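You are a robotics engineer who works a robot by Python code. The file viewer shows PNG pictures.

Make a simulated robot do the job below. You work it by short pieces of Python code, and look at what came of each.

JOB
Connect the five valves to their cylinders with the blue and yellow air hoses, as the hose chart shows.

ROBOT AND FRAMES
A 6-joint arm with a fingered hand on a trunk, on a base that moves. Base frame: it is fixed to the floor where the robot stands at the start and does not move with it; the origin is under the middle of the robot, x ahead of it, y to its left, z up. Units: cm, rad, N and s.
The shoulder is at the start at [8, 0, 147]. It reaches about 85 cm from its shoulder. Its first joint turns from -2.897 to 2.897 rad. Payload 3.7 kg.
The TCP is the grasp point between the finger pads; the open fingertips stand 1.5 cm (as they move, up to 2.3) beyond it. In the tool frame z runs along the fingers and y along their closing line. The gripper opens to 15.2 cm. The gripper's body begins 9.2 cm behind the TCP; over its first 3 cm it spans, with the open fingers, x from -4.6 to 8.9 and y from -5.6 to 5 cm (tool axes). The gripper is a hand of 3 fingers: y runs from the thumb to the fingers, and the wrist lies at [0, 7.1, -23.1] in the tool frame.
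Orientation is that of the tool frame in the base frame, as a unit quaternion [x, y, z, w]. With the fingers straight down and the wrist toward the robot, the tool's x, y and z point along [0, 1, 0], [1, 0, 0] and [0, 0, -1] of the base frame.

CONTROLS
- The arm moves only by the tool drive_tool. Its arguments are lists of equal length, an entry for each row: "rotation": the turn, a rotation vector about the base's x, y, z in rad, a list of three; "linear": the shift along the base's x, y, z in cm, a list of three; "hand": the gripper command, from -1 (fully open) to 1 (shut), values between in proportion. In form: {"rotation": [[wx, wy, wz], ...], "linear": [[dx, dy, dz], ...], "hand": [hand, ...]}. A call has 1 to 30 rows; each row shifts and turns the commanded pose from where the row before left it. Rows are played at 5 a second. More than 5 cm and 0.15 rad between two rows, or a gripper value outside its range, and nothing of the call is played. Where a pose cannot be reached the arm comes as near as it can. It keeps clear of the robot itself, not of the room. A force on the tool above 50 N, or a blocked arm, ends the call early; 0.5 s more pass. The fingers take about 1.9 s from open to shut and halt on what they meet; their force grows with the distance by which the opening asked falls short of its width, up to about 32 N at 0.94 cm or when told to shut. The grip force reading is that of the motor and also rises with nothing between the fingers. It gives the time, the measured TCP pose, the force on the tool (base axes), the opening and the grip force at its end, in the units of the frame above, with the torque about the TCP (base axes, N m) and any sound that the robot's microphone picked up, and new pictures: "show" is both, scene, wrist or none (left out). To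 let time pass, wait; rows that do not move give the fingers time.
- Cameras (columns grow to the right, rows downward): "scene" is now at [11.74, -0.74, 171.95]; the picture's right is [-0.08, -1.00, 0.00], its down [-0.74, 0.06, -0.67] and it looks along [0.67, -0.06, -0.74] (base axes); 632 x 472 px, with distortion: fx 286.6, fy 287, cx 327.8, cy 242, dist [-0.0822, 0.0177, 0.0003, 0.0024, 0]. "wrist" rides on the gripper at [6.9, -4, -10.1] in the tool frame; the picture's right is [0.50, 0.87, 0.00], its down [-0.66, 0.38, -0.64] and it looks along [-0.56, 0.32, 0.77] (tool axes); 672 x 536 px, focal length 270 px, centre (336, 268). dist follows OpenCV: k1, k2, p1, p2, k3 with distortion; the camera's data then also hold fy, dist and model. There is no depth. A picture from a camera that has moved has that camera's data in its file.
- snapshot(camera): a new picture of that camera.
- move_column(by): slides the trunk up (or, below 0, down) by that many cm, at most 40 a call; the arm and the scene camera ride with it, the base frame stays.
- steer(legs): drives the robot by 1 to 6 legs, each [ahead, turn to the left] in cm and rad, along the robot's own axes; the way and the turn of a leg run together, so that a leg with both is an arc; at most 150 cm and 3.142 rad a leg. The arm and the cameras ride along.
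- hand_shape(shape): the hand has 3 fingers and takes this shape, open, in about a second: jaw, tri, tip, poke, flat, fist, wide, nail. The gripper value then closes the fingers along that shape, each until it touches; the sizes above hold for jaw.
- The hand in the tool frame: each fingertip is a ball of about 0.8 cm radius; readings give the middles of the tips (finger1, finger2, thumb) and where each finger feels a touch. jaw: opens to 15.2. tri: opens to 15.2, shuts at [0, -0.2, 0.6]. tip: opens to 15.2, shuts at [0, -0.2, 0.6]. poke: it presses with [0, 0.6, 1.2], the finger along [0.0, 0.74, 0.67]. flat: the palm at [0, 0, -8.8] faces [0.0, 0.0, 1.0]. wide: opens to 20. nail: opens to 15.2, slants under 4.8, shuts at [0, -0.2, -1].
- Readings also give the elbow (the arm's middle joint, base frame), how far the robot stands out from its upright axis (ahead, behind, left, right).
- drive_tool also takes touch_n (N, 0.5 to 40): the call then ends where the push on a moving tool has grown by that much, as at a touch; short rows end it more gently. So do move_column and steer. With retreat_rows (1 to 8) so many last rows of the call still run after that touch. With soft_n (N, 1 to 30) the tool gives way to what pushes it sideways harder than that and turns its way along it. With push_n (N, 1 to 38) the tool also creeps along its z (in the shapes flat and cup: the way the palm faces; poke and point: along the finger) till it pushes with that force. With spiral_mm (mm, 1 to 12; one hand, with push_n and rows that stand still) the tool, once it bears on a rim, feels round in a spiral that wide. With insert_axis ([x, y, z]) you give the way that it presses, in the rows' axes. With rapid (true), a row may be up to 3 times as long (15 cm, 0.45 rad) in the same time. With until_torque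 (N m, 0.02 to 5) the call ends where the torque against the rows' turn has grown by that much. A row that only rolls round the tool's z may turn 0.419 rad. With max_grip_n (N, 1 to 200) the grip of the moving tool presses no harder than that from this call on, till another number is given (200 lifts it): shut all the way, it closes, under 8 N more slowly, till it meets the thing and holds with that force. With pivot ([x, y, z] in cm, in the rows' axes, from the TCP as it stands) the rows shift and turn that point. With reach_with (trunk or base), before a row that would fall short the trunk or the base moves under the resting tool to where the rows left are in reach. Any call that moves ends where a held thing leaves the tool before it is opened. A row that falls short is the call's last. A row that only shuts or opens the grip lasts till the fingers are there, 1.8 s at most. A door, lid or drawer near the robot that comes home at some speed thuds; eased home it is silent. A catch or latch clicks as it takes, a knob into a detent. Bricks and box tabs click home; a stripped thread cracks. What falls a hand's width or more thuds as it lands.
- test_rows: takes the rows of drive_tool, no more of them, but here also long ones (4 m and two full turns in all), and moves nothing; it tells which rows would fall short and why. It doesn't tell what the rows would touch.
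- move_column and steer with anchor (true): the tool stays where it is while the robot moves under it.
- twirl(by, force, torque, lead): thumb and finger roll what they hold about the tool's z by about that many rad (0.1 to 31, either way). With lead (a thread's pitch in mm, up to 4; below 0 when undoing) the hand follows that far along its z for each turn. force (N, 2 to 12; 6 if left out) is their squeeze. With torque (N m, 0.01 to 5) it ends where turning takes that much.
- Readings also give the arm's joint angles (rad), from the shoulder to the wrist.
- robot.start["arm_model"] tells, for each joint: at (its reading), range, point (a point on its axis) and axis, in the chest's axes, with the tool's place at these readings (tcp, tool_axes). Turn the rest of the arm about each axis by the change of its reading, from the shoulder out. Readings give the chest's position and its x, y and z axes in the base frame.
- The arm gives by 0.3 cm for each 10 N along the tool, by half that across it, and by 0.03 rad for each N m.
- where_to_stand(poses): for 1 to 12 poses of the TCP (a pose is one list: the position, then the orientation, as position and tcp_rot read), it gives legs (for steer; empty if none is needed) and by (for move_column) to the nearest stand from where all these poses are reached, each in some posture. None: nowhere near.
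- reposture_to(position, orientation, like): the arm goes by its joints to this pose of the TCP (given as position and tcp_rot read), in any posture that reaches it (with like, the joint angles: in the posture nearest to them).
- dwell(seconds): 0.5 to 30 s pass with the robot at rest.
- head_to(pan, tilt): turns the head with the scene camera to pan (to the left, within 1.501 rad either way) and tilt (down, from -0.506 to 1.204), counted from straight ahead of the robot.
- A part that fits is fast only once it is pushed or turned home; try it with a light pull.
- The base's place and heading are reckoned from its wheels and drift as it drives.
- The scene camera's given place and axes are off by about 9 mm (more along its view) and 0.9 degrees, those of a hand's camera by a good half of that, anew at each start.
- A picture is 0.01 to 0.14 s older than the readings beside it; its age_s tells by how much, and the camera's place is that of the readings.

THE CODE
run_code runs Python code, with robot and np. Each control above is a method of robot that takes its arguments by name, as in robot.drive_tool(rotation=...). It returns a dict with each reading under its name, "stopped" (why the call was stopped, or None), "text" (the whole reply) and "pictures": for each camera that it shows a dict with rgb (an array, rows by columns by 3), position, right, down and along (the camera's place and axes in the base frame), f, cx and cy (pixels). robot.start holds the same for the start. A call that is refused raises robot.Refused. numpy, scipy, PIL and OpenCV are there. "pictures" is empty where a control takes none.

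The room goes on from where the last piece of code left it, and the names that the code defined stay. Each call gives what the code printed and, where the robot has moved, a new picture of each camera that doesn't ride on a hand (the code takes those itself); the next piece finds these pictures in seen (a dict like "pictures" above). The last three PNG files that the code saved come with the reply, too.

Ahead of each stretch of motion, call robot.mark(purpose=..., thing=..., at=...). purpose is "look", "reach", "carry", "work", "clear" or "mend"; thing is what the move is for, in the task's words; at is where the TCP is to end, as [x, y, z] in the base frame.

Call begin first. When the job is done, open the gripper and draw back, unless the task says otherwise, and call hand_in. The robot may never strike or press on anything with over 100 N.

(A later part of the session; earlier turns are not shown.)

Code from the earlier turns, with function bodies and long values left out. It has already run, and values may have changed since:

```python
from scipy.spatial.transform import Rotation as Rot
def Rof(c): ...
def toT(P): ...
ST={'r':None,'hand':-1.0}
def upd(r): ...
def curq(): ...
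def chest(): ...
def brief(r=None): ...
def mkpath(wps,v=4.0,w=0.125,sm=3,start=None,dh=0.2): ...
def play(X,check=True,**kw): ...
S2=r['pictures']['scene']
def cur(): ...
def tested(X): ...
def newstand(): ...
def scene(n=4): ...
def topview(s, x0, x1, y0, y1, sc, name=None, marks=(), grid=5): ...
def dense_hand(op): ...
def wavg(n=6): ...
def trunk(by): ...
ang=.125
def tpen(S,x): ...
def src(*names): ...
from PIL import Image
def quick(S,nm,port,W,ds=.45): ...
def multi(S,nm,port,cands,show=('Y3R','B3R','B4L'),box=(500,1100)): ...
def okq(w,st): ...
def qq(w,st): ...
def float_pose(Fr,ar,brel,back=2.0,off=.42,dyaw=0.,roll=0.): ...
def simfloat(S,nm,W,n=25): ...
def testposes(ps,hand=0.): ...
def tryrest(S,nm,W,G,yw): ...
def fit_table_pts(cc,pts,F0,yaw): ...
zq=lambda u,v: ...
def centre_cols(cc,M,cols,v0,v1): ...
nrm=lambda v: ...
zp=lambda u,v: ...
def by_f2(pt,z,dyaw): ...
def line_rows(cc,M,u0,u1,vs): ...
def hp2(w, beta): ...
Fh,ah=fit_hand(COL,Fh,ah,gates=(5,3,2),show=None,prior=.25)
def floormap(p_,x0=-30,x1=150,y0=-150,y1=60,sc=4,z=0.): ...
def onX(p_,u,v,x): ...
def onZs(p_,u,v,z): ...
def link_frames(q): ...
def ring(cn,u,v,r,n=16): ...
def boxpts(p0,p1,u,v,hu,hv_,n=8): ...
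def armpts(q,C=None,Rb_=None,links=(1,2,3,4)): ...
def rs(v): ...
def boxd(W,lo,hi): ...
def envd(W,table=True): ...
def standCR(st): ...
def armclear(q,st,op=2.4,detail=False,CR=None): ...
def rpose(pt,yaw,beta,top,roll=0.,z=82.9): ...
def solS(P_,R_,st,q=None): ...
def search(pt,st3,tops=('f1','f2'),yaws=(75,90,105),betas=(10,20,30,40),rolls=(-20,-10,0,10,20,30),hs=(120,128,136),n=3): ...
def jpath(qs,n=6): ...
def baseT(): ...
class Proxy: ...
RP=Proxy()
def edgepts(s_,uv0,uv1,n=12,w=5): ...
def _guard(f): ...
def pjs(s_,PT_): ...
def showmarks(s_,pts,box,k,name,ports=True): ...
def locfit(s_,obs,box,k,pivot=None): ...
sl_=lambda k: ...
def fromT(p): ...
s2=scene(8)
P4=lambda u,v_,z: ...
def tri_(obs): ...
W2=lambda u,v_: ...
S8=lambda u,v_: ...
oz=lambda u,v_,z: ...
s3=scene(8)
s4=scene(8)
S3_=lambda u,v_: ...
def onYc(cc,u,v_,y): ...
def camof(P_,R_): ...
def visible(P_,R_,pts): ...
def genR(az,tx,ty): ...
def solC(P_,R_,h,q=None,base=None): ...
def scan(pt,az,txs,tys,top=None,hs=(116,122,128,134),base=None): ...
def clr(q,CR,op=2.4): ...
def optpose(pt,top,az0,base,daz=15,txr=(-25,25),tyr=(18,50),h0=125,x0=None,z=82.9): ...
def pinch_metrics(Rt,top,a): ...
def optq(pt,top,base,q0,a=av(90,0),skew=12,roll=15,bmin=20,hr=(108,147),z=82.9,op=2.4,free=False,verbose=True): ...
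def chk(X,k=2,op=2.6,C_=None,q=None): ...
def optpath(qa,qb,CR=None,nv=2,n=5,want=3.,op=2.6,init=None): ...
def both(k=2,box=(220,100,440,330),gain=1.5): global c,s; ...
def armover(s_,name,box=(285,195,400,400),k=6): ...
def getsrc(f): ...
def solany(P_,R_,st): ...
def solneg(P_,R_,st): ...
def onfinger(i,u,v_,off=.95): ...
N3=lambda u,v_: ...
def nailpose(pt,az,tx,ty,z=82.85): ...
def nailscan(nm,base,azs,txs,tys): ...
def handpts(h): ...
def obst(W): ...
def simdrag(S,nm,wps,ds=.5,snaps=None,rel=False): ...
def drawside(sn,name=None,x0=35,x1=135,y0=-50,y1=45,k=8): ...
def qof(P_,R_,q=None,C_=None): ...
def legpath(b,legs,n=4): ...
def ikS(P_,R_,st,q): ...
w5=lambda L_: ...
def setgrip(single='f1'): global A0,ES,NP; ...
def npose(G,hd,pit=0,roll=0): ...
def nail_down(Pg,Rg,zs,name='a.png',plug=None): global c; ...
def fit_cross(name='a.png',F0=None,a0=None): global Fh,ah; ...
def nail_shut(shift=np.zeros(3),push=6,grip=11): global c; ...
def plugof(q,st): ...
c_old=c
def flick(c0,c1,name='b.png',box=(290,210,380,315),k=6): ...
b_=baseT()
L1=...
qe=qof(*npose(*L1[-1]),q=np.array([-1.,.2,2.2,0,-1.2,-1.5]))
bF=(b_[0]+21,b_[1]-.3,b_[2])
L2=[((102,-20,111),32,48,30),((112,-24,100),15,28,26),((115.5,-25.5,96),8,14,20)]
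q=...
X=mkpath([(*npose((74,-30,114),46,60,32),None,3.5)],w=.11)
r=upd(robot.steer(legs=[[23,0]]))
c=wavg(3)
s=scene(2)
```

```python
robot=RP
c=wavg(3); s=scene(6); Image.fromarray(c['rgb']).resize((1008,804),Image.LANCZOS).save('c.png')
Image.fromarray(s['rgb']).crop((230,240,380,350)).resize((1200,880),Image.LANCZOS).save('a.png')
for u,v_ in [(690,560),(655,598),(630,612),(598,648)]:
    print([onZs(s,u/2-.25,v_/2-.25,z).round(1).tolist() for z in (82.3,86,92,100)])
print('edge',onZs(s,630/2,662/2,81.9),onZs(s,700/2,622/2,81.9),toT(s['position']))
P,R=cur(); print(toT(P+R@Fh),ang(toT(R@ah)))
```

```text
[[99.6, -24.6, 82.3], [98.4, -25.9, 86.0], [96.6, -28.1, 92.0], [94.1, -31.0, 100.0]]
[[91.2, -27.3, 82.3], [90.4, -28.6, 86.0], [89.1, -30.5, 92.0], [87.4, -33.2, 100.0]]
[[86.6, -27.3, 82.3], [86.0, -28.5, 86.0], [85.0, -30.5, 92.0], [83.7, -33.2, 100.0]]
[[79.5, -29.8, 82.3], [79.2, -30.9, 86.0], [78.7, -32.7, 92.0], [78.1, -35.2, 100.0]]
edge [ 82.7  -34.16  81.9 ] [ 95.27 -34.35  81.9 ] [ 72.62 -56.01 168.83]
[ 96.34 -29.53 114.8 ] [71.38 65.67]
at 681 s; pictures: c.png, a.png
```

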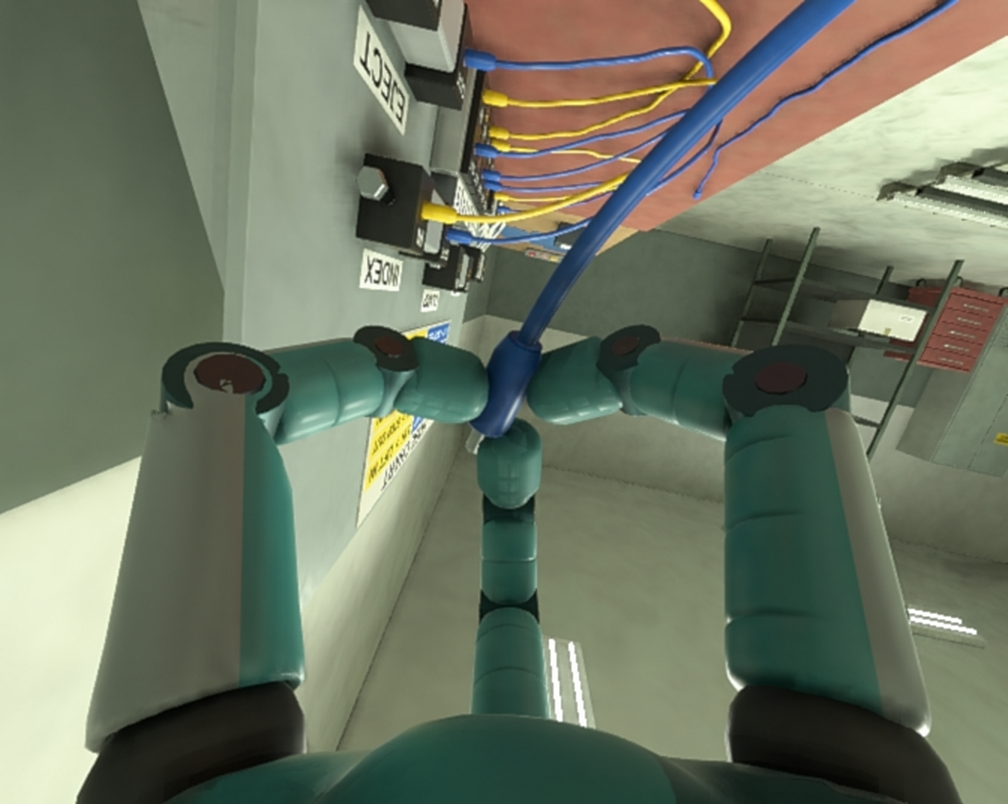

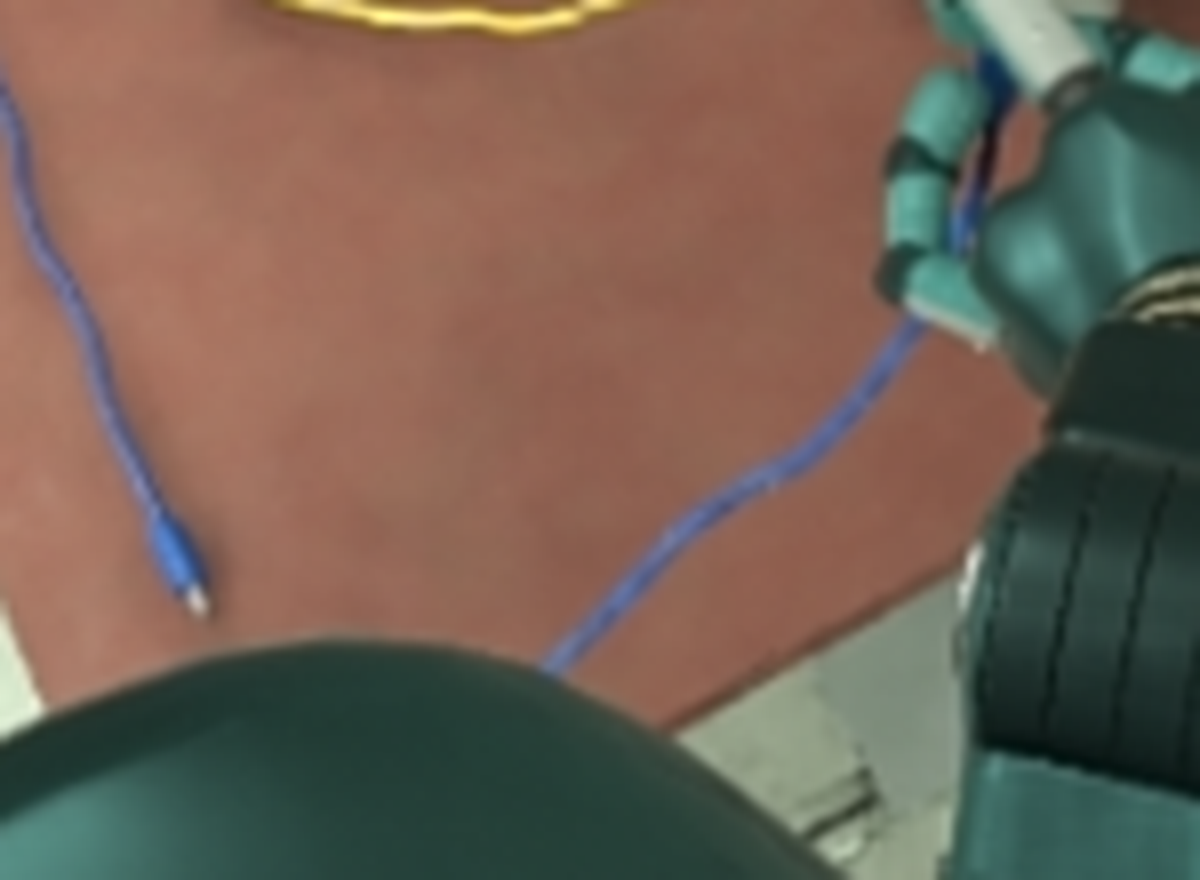

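```python
robot=RP
robot.mark(purpose="look",thing="the blue hose at the table's corner",at=ST['r']['position'])
r=upd(robot.head_to(pan=1.5,tilt=1.1)); s=scene(4); Image.fromarray(s['rgb']).resize((1264,944),Image.LANCZOS).save('a.png'); print(toT(s['position']))
topview(s,45,110,-50,0,14,'b.png');
```

```text
[ 68.91 -55.6  167.98]
at 682 s; pictures: scene, a.png, b.png
```

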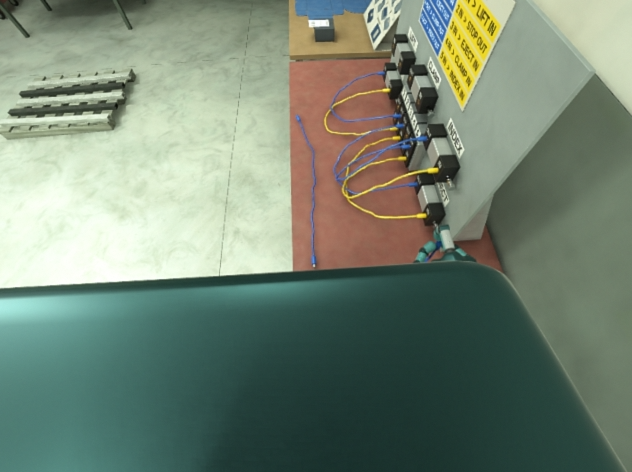

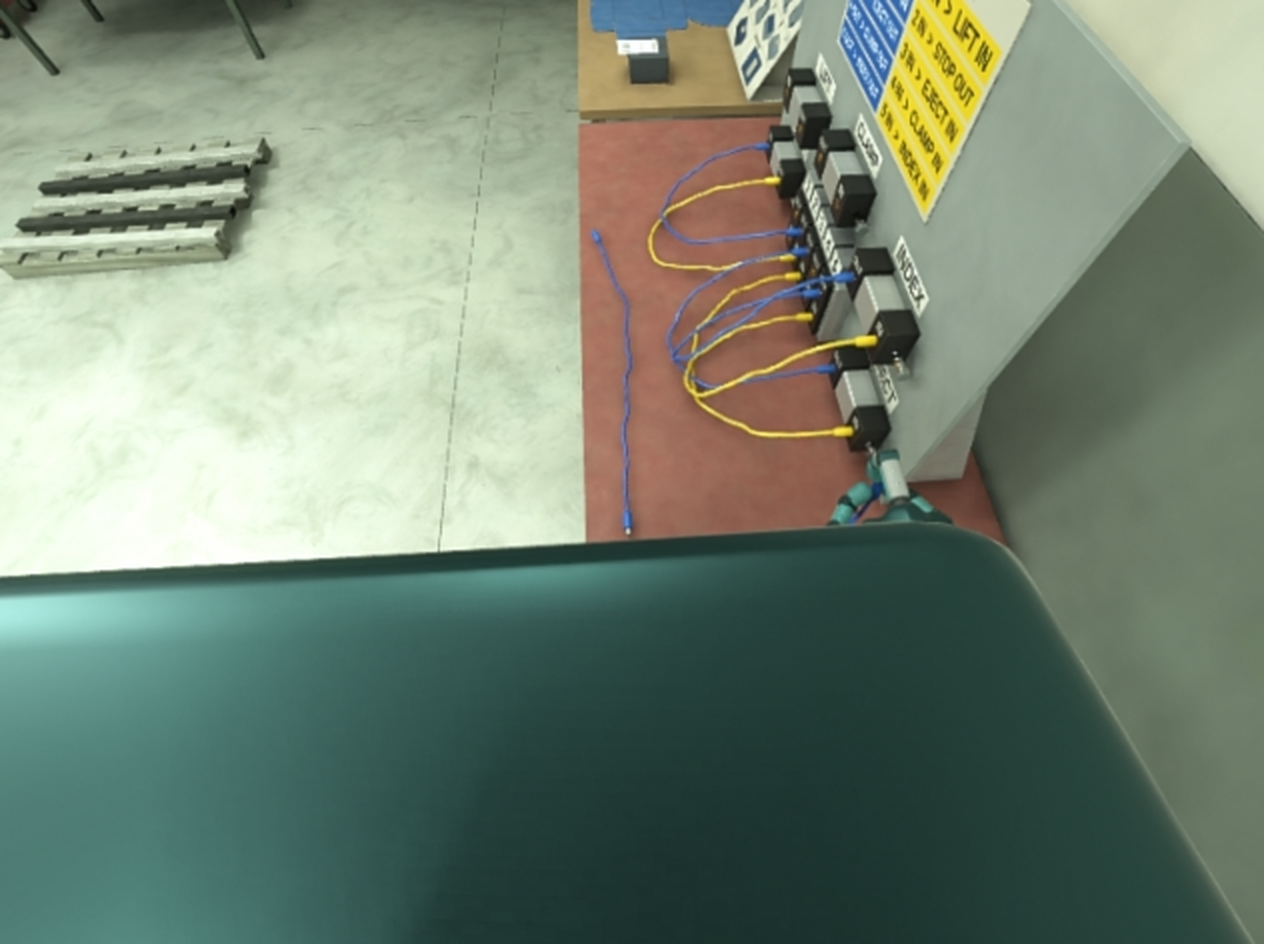

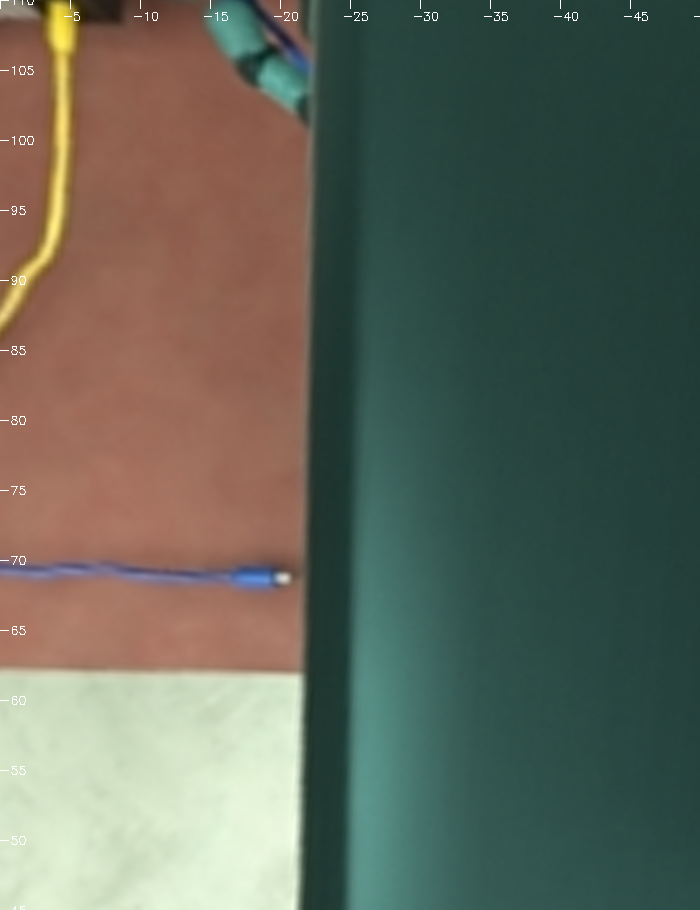

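```python
robot=RP
import types
names=[k for k,v in globals().items() if isinstance(v,types.FunctionType)]
robot=RP
both(k=2,box=(120,60,520,400))
Image.fromarray(np.clip(s['rgb']*1.2,0,255).astype(np.uint8)).resize((1264,944),Image.LANCZOS).save('c.png')
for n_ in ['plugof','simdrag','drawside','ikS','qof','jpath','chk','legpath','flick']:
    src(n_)
```

```text
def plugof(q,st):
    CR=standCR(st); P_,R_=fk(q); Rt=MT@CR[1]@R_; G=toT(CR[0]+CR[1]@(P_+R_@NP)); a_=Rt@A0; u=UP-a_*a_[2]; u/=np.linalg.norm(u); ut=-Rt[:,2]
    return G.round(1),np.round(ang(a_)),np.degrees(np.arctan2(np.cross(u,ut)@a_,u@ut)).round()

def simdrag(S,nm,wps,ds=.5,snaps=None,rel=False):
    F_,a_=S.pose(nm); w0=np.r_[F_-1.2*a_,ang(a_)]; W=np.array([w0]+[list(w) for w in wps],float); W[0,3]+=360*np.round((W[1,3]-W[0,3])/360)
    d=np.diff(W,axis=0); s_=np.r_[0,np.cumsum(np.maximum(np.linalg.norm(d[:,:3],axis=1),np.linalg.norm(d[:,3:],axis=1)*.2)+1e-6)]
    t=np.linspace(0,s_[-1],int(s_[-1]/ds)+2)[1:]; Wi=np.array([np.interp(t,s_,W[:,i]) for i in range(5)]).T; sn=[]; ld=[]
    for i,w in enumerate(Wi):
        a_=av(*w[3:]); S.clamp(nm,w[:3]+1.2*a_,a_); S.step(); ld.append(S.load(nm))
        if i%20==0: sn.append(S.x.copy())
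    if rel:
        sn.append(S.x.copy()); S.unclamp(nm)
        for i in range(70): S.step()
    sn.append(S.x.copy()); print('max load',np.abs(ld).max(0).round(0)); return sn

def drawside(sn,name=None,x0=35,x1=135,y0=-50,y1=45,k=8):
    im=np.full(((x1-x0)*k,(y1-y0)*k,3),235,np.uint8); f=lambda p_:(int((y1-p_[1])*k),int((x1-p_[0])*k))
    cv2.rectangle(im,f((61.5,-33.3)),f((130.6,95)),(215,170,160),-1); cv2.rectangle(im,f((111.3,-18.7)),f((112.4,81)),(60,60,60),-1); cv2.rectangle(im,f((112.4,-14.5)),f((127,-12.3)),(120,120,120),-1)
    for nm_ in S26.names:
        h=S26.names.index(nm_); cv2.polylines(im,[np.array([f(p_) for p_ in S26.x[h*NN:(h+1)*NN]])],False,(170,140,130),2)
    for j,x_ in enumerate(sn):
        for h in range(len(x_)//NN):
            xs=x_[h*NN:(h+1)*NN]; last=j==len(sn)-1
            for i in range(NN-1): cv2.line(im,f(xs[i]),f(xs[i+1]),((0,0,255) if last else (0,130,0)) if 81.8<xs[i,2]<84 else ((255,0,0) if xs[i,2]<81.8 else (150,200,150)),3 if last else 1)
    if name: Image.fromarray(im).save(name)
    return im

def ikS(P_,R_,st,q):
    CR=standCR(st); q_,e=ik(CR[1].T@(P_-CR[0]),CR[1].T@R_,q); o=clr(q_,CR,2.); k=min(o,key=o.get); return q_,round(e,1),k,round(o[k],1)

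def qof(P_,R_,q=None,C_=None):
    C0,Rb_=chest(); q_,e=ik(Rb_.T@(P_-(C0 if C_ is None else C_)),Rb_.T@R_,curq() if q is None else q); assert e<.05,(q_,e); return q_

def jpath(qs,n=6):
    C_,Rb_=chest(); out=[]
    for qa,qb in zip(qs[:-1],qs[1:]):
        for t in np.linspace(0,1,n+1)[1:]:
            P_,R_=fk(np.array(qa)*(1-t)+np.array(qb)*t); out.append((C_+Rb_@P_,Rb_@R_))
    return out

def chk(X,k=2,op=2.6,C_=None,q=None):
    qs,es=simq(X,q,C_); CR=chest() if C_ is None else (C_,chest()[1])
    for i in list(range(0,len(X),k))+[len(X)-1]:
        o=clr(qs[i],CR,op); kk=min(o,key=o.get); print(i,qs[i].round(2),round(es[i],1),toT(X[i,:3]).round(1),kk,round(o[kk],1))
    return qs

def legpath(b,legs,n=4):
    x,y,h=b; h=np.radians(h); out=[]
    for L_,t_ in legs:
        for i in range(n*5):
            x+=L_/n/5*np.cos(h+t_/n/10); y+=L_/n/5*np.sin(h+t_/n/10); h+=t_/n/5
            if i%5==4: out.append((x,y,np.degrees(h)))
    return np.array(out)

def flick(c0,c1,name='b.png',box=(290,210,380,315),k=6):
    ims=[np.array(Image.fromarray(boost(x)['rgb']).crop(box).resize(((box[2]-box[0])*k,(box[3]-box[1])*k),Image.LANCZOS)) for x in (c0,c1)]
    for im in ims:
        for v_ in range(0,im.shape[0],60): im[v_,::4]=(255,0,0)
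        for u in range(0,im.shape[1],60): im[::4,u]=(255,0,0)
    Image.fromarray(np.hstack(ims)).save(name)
at 682 s; pictures: a.png, b.png, c.png
```

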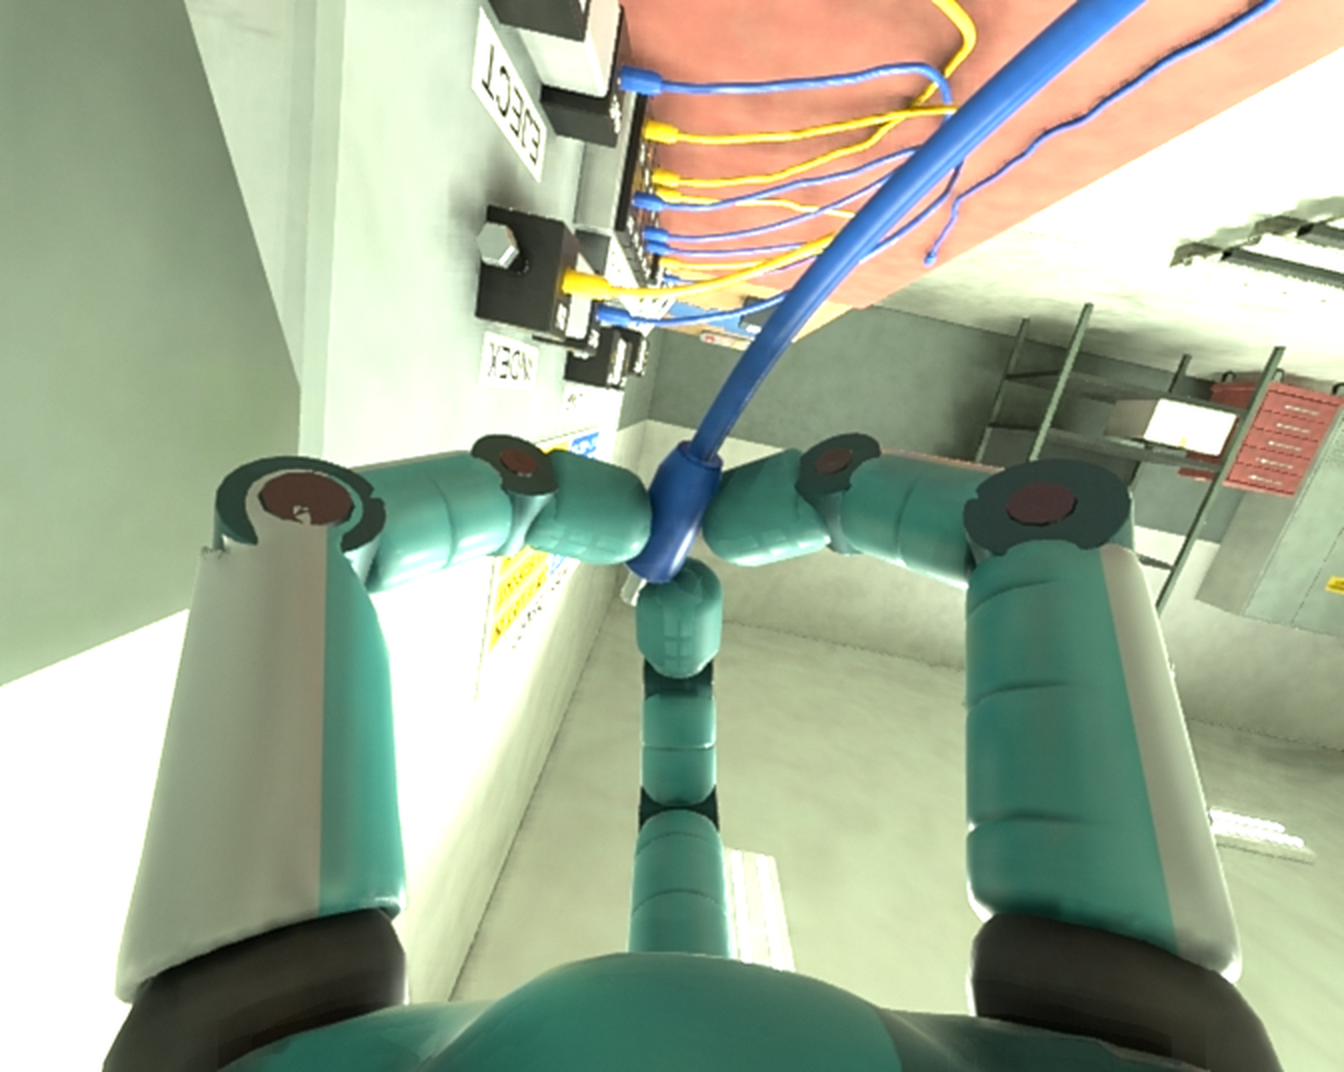

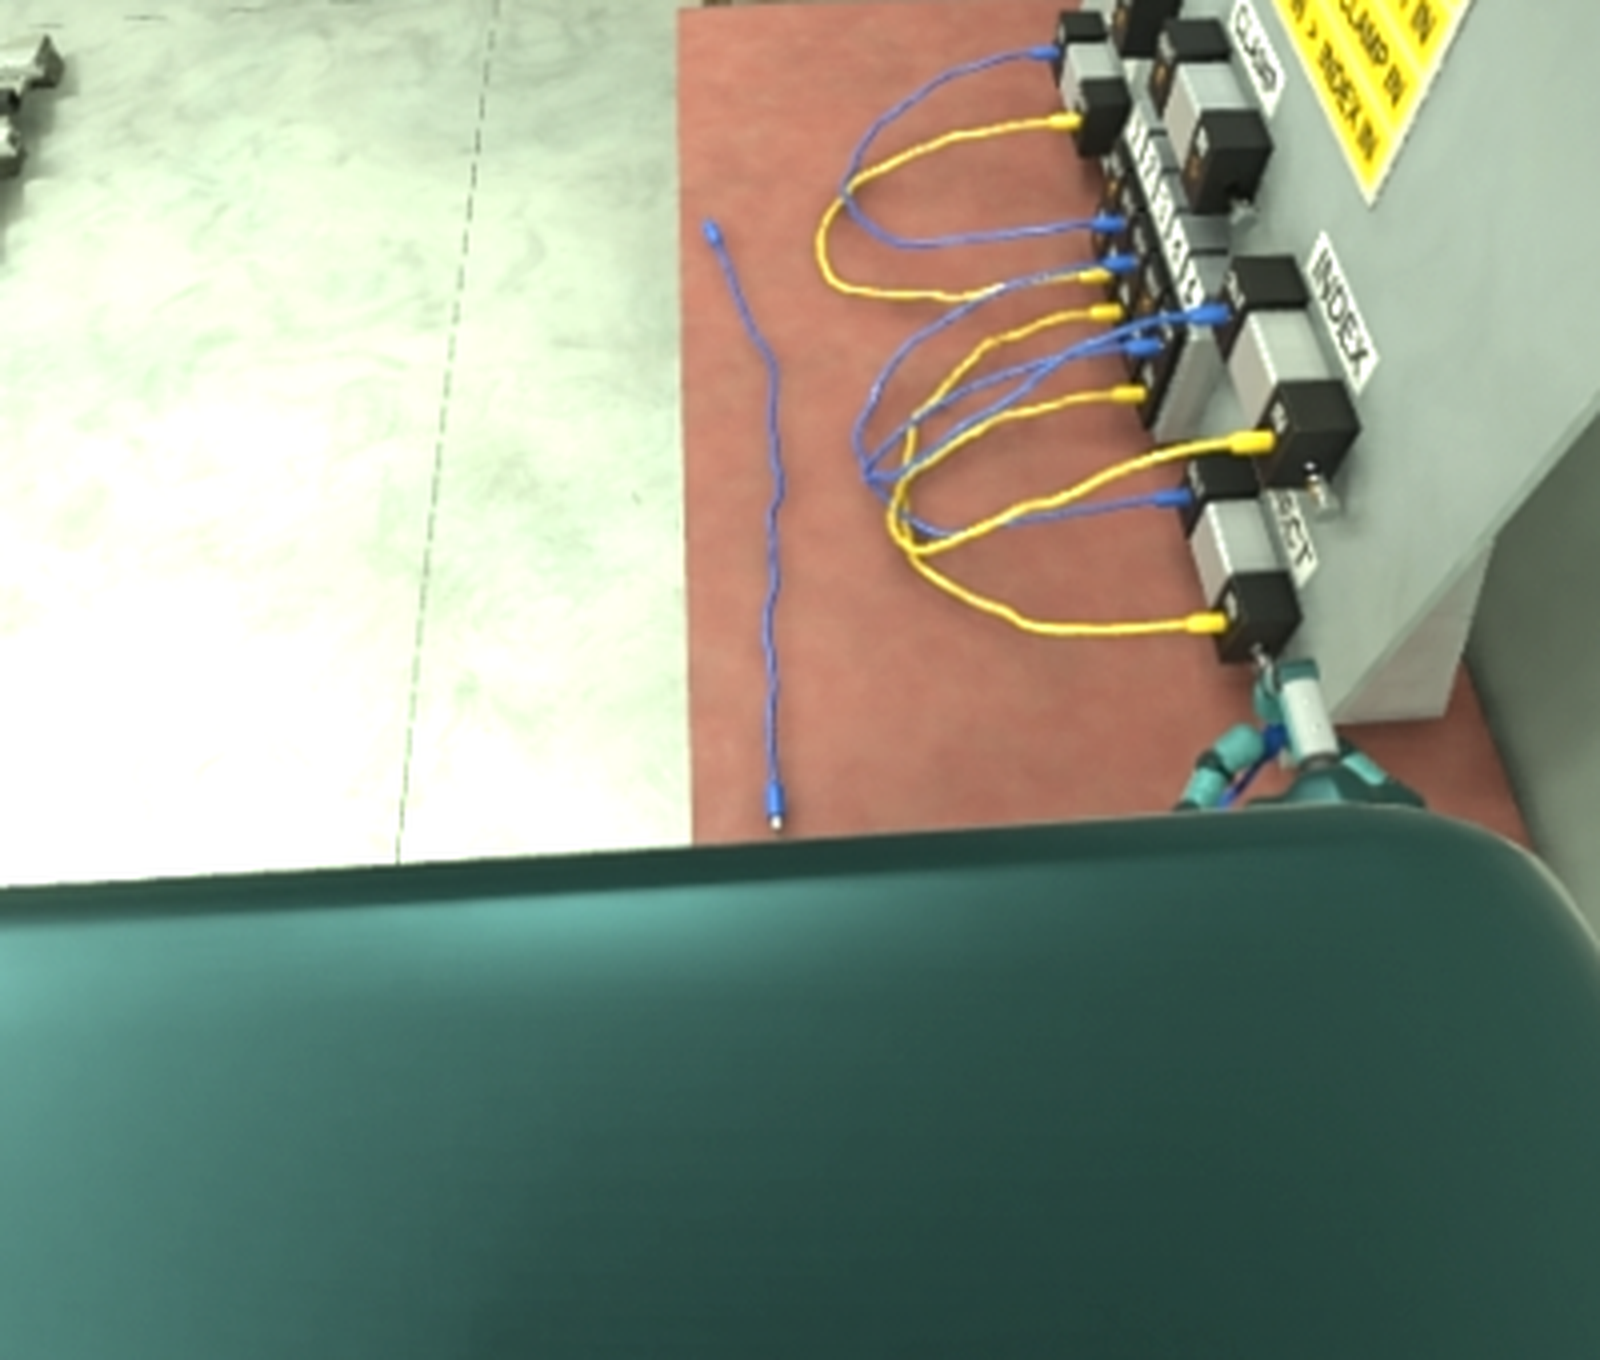

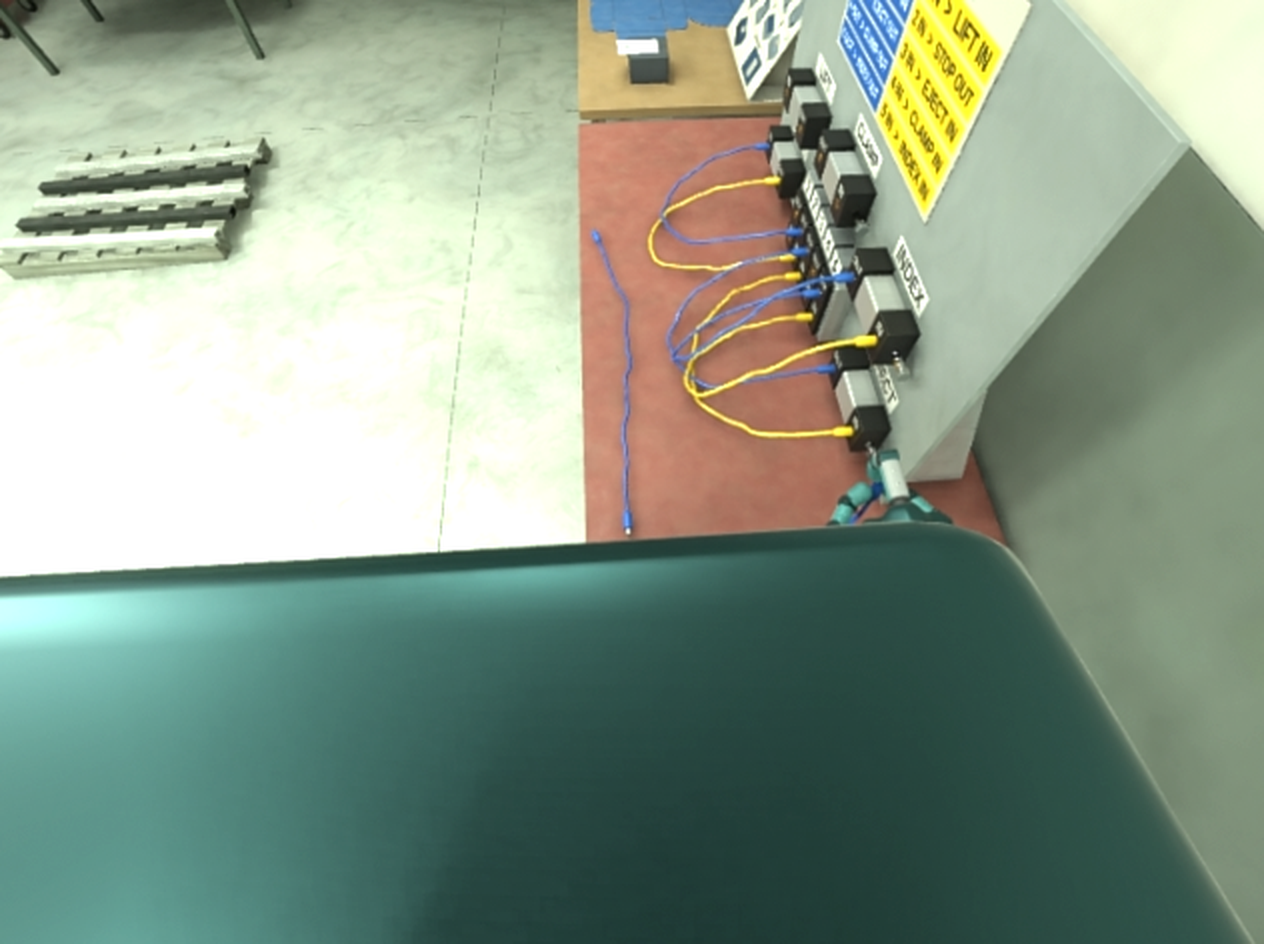

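```python
robot=RP
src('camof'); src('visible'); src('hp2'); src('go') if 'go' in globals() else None
print([k for k in ['go','run','play','follow','mv','move','drive','path','cur','pose','spl','smooth'] if k in globals()])
C_,Rb_=chest(); print(C_, baseT())
q=curq(); print(q)
st=(*baseT(),C_[2]); print(st)
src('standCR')
```

```text
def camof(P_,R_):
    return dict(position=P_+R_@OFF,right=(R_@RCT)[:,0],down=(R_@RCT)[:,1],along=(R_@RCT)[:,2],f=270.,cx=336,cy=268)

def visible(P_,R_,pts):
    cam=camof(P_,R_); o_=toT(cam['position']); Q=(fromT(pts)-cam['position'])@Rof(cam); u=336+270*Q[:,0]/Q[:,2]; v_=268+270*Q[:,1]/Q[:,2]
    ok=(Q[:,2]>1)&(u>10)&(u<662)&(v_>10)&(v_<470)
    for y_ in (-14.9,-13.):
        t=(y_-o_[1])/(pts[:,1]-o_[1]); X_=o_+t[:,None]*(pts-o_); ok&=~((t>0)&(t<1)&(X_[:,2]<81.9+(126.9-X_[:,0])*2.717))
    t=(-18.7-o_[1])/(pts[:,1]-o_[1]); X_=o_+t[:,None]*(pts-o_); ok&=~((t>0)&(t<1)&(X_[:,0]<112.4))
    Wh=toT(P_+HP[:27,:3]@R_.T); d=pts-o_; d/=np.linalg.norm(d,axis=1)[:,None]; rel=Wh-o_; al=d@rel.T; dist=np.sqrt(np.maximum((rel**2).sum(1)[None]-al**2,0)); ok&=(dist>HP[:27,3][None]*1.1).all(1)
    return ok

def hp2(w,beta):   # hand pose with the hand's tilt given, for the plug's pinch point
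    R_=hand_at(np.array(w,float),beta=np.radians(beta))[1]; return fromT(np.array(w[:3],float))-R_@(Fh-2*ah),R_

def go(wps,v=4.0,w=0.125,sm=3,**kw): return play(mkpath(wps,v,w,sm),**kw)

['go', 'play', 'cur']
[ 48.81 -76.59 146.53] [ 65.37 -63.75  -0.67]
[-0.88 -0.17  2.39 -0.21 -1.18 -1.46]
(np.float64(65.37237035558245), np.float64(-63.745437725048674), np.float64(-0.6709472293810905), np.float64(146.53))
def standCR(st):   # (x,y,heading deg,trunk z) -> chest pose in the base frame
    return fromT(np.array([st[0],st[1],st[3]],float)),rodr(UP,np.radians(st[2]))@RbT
at 682 s; pictures: none, as the robot has not moved
```

```python
robot=RP
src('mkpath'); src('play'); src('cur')
print(plugof(q,st))
pts=np.array([[61.5,-33.3,81.9],[61.5,-33.3,70],[55,-30,76],[70,-33.3,81.9]])
def camuv(P_,R_,pts):
    cam=camof(P_,R_); Q=(fromT(pts)-cam['position'])@Rof(cam); return np.c_[336+270*Q[:,0]/Q[:,2],268+270*Q[:,1]/Q[:,2]].round()
P0,R0=cur()[:2] if isinstance(cur(),tuple) else (None,None)
print(camuv(P0,R0,pts))
for G_,hd,pit,roll in [((96.3,-29.5,114.8),45,60,40),((96.3,-28,114.8),65,45,40),((96.3,-28,114.8),60,45,20),((96.3,-28,114.8),75,45,40),((96.3,-28,114.8),45,45,60),((96.3,-28,114.8),45,45,0),((96.3,-28,114.8),70,60,40),((96.3,-28,114.8),45,60,0)]:
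    P_,R_=npose(np.array(G_),hd,pit,roll); print(hd,pit,roll,camuv(P_,R_,pts).ravel(),ikS(P_,R_,st,q), np.degrees(np.linalg.norm(Rot.from_matrix(R_@R0.T).as_rotvec())).round() if 'Rot' in globals() else '')
```

```text
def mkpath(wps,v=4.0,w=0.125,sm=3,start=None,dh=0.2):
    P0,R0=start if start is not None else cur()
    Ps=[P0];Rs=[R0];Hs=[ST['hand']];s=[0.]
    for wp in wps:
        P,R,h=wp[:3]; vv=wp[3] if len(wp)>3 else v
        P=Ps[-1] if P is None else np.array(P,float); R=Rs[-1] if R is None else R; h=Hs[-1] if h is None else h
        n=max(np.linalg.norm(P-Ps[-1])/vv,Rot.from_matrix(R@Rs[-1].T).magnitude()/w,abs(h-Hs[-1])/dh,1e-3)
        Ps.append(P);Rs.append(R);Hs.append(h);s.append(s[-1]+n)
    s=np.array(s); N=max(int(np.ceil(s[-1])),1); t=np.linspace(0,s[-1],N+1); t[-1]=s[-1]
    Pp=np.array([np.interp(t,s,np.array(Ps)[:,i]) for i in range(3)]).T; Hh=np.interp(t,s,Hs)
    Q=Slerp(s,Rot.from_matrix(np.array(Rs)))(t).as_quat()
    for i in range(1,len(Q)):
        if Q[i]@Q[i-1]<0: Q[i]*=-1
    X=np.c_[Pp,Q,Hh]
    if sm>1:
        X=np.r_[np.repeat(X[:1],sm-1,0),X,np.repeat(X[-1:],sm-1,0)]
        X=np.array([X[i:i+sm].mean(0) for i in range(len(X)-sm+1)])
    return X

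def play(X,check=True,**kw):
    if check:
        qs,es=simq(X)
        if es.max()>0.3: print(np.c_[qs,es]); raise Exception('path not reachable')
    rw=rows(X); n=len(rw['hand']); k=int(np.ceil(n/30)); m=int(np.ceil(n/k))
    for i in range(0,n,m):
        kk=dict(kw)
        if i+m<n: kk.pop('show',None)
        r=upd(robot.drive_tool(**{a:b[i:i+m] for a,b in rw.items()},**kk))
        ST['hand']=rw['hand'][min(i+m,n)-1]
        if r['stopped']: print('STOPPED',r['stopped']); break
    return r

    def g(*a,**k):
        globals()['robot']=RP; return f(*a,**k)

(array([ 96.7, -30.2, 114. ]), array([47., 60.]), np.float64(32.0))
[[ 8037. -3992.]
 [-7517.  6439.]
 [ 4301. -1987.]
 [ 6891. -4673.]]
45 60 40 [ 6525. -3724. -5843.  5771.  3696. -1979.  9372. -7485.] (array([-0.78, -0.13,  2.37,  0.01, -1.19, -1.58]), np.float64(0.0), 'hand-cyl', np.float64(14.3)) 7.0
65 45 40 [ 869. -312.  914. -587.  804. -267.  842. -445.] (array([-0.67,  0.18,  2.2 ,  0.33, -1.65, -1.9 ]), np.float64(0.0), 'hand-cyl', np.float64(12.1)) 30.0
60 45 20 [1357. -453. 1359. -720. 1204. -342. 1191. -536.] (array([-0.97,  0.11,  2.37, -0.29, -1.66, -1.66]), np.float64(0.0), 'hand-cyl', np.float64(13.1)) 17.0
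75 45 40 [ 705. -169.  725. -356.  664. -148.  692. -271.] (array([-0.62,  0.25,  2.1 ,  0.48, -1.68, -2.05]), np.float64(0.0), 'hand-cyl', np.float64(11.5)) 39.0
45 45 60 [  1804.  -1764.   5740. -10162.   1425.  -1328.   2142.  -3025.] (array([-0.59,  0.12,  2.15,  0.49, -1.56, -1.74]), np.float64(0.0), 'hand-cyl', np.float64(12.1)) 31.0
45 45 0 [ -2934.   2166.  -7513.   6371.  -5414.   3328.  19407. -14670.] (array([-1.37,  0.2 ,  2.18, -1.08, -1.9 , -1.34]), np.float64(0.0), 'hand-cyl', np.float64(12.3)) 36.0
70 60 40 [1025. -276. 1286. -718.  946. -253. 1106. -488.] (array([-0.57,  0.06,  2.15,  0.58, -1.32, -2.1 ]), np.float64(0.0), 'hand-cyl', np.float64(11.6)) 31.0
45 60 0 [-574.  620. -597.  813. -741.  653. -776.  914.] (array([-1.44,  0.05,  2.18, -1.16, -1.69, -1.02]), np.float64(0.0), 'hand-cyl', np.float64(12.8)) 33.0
at 682 s; pictures: none, as the robot has not moved
```

```python
robot=RP
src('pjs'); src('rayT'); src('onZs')
C_,Rb_=chest()
print(Rb_.T@(s['position']-C_))
for h in (4,7,10):
    out=[]
    for uv in [(0,288),(150,281),(300,272),(450,262),(485,265),(505,280),(560,360),(630,468)]:
        p_=onZs(s,uv,C_[2]+h) if True else None
        out.append((Rb_.T@(fromT(np.array(p_))-C_))[:2].round(1))
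    print(h,np.array(out).ravel())
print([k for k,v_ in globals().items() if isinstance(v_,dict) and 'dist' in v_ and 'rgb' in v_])
```

```text
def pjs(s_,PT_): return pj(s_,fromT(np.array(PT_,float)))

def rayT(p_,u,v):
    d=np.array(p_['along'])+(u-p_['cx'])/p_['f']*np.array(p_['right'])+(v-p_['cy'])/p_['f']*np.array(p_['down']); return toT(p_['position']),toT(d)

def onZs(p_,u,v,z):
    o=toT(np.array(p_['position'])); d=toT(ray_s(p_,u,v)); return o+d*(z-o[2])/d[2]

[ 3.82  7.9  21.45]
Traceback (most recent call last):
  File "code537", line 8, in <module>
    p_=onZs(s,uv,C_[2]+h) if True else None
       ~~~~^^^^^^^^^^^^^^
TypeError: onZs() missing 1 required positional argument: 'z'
at 682 s; pictures: none, as the robot has not moved
```

```python
robot=RP
for h in (4,7,10):
    out=[]
    for uv in [(0,288),(150,281),(300,272),(450,262),(485,265),(505,280),(560,360),(630,468)]:
        p_=onZs(s,*uv,C_[2]+h)
        out.append((Rb_.T@(fromT(np.array(p_))-C_))[:2].round(1))
    print(h,np.array(out).ravel())
for k,v_ in list(globals().items()):
    if isinstance(v_,dict) and 'dist' in v_ and 'rgb' in v_: print(k,toT(np.array(v_['position'])).round(1),toT(np.array(v_['along'])).round(2))
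print(Rb_.T@(np.array(s['along'])))
```

```text
4 [-17.8  14.9  -7.1  14.7   2.8  14.7  12.8  14.7  15.2  14.3  16.2  13.1  18.    7.9  19.5   2.3]
7 [-14.1  13.7  -5.2  13.6   3.   13.5  11.3  13.5  13.2  13.2  14.1  12.2  15.5   7.9  16.8   3.3]
10 [-10.4  12.5  -3.4  12.4   3.1  12.4   9.7  12.3  11.3  12.1  12.   11.3  13.1   7.9  14.1   4.3]
S0 [ 11.6   2.  172. ] [ 0.67  0.1  -0.74]
L [  4.3  10.5 174.1] [ 0.11  0.82 -0.57]
Rr [  7.7  -8.  174.1] [ 0.4  -0.72 -0.57]
B1 [ -4.1 -10.3 174.1] [-0.49 -0.66 -0.57]
B2 [-11.   -1.4 174.1] [-0.82  0.12 -0.57]
S1 [ 10.2   5.2 171.8] [ 0.62  0.23 -0.75]
s [ 68.9 -55.6 168. ] [ 0.05  0.45 -0.89]
S2 [ 57.8  21.1 170.6] [ 0.54  0.07 -0.84]
S3 [ 57.8  21.1 164.7] [ 0.54  0.07 -0.84]
s_ [ 57.8  21.1 164.7] [ 0.54  0.07 -0.84]
S4 [ 58.   21.1 159.8] [ 0.54  0.07 -0.84]
cs4 [ 59.3  21.  158.4] [ 0.54  0.05 -0.84]
s0 [ 13.1   2.  170.8] [ 0.67  0.08 -0.74]
cc [ 59.1  21.1 167.6] [ 0.54  0.05 -0.84]
sM [ 45.8  64.8 162.5] [-0.01  0.54 -0.84]
sB [ 59.3  55.  157.3] [ 0.54  0.05 -0.84]
s1 [ 24.4 -44.3 164.5] [-0.01 -0.54 -0.84]
s2 [ 66.4 -63.  164.5] [ 0.53  0.09 -0.84]
s3 [ 89.4 -57.8 164.5] [ 0.5   0.2  -0.84]
s4 [103.7 -51.7 164.5] [ 0.28  0.46 -0.84]
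s0_ [ 59.2  55.  169.3] [ 0.54  0.05 -0.84]
[ 0.05  0.45 -0.89]
at 682 s; pictures: none, as the robot has not moved
```

```python
robot=RP
im=np.vstack([np.hstack([S2['rgb'],s2['rgb']]),np.hstack([s3['rgb'],s4['rgb']])]); Image.fromarray(im.astype(np.uint8)).save('a.png')
```

```text
at 682 s; pictures: a.png
```

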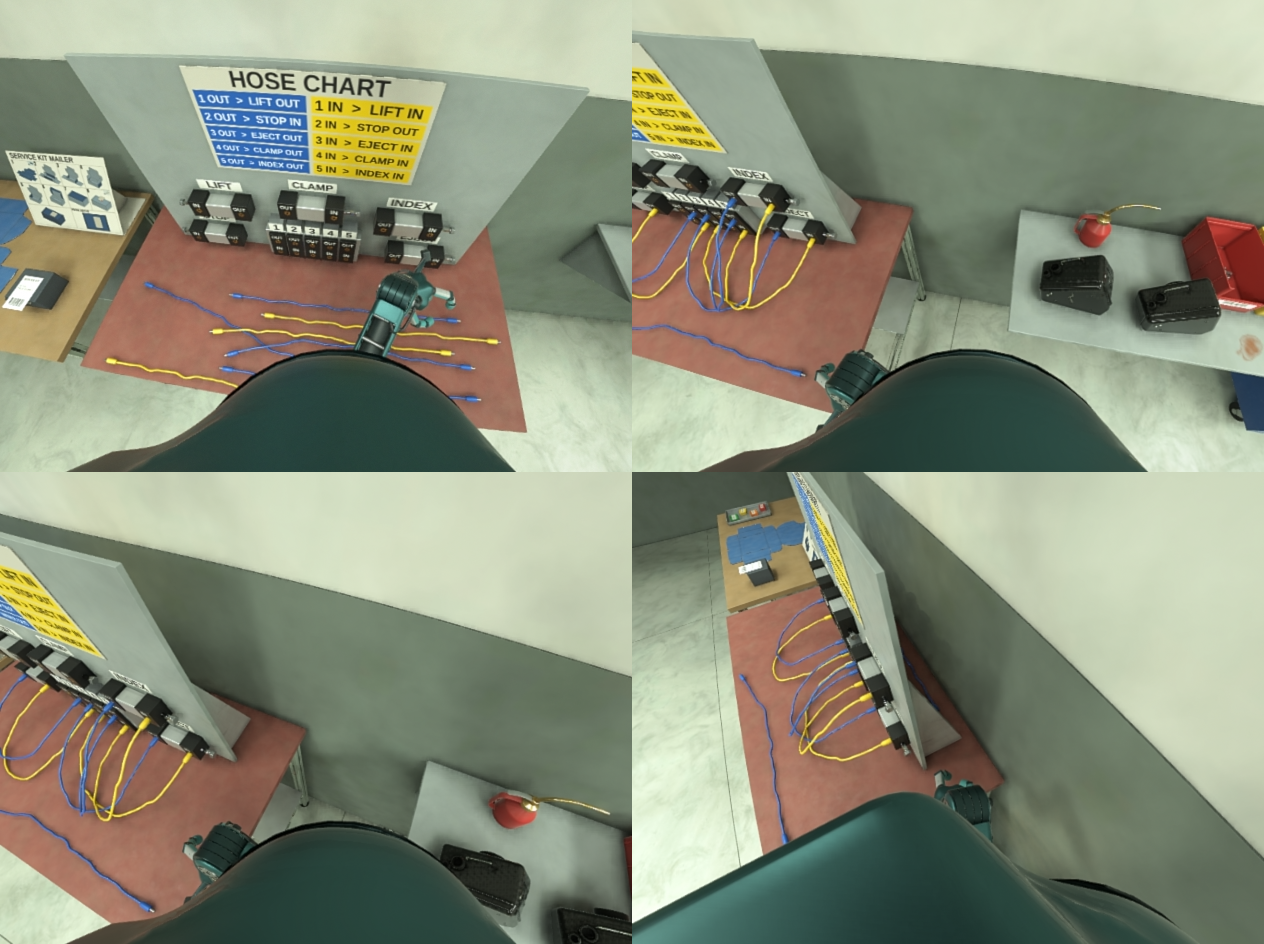

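```python
robot=RP
for uv in [(100,468),(150,440),(190,420),(215,405),(240,385),(280,360),(330,350)]:
    print(uv,(onZs(s2,*uv,81.9-4)-[54.5,-65,0]).round(1))
print(pjs(s2,[61.5,-33.3,81.9]))
for uv in [(0,465),(60,440),(150,385),(250,330),(285,320),(330,355)]:
    print(uv,(onZs(s4,*uv,81.9-4)-[96,-59.5,0]).round(1))
```

```text
(100, 468) [-10.6  55.1  77.9]
(150, 440) [-2.1 45.3 77.9]
(190, 420) [ 4.6 36.8 77.9]
(215, 405) [ 9.5 31.5 77.9]
(240, 385) [15.8 26.4 77.9]
(280, 360) [24.5 17.3 77.9]
(330, 350) [30.1  3.7 77.9]
[[205.58 414.62]]
(0, 465) [-69.8  38.6  77.9]
(60, 440) [-55.9  36.9  77.9]
(150, 385) [-31.   38.8  77.9]
(250, 330) [ 0.2 39.7 77.9]
(285, 320) [10.8 37.2 77.9]
(330, 355) [17.6 21.5 77.9]
at 682 s; pictures: none, as the robot has not moved
```

```python
robot=RP
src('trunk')
b=baseT()
W1=[npose(np.array(G_),*o) for G_,o in [((101,-26.5,113),(35,54,36)),((108,-25.5,108),(22,40,32))]]
X=mkpath([(P_,R_,None) for P_,R_ in W1],v=2.5,w=.08)
qs=chk(X)
for bx,tz in [(65.4,132.5),(53,132.5),(53,128),(50,128)]:
    st2=(bx,b[1],b[2],tz)
    for G_,o in [((108,-25.5,94),(22,40,32)),((116,-26,88),(8,14,25)),((116,-26,84.2),(8,10,25)),((116,-25,84.2),(8,10,30))]:
        print(bx,tz,G_,ikS(*npose(np.array(G_),*o),st2,qs[-1]))
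```

```text
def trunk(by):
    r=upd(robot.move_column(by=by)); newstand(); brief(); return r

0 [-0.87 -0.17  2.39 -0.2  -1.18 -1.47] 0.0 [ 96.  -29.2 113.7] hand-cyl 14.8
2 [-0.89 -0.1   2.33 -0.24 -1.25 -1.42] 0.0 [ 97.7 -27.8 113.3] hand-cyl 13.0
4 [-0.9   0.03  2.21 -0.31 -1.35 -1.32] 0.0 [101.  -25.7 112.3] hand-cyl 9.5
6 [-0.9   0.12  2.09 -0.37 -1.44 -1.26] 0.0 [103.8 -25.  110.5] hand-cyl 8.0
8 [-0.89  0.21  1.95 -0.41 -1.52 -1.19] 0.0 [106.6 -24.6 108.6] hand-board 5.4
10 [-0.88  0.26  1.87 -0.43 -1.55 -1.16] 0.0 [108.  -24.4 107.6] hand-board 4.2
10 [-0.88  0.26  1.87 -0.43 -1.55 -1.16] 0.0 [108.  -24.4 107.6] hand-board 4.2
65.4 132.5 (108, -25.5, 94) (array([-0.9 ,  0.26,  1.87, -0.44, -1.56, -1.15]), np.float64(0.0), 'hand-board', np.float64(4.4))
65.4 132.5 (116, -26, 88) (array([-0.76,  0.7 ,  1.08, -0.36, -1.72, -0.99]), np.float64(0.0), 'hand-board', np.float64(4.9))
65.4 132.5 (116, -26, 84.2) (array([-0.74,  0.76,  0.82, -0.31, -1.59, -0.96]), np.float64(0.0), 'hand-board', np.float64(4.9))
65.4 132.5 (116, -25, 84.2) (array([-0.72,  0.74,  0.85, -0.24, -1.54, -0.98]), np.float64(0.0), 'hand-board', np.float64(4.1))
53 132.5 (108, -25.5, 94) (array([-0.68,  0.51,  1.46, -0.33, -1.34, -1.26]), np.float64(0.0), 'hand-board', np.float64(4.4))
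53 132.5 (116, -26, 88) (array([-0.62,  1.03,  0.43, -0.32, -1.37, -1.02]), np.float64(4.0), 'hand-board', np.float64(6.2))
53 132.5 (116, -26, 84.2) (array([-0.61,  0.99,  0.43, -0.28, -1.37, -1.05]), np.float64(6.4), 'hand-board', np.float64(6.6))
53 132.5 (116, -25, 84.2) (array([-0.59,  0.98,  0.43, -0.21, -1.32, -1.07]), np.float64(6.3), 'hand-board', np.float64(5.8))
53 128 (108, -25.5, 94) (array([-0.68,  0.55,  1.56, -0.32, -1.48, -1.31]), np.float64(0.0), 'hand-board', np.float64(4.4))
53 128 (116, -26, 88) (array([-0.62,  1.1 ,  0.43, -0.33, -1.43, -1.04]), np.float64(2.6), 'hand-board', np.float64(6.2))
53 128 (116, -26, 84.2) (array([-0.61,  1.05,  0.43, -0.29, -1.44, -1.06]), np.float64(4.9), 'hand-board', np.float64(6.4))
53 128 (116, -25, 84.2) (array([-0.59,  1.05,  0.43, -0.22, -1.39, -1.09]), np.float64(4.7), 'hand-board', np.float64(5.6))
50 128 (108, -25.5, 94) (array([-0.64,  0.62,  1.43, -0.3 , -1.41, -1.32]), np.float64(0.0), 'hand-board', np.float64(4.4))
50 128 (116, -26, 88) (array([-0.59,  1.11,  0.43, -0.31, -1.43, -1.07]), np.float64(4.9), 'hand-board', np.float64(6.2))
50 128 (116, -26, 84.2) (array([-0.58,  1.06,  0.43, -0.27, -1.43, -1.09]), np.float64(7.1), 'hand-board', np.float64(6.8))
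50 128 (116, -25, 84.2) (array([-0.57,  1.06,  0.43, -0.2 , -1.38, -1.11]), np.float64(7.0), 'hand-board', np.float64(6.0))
at 682 s; pictures: none, as the robot has not moved
```

```python
robot=RP
c_old=c
robot.mark(purpose='carry',thing='blue hose',at=[float(x) for x in W1[-1][0]-[0,0,14]])
r=play(X); brief()
r=trunk(-14)
both(); print(plugof(curq(),(*baseT(),chest()[0][2])))
flick(c_old,c)
```

```text
t 684.6 stop None P [99.674, -48.315, 107.78] F [-0.9, -0.11, 0.2] w 1.78 ff 7.7 q [-0.888, 0.267, 0.0, 1.866, -0.436, -1.555, -1.152] chest z 146.53
   fingertips [[1.26, 0.64, -1.22], [-1.2, 0.71, -1.04], [0.07, -1.58, -1.09]]
   touch [[1.14, 0.13, -0.65], [-0.98, 0.16, -0.88], [0.11, -1.02, -0.94]]
   joints allow a turn about the tool's z of [1.047, -1.396]
t 686.9 stop None P [99.544, -48.327, 93.7] F [0.5, -0.19, -0.1] w 1.73 ff 7.5 q [-0.888, 0.267, 0.0, 1.864, -0.435, -1.553, -1.152] chest z 132.65
   fingertips [[1.27, 0.72, -1.08], [-1.2, 0.64, -1.22], [-0.02, -1.71, -1.1]]
   touch [[1.17, 0.04, -0.75], [-1.06, 0.1, -0.94], [0.05, -1.08, -0.97]]
(array([108.3, -25.5,  94.2]), array([22., 40.]), np.float64(32.0))
at 687 s; pictures: scene, a.png, b.png
```

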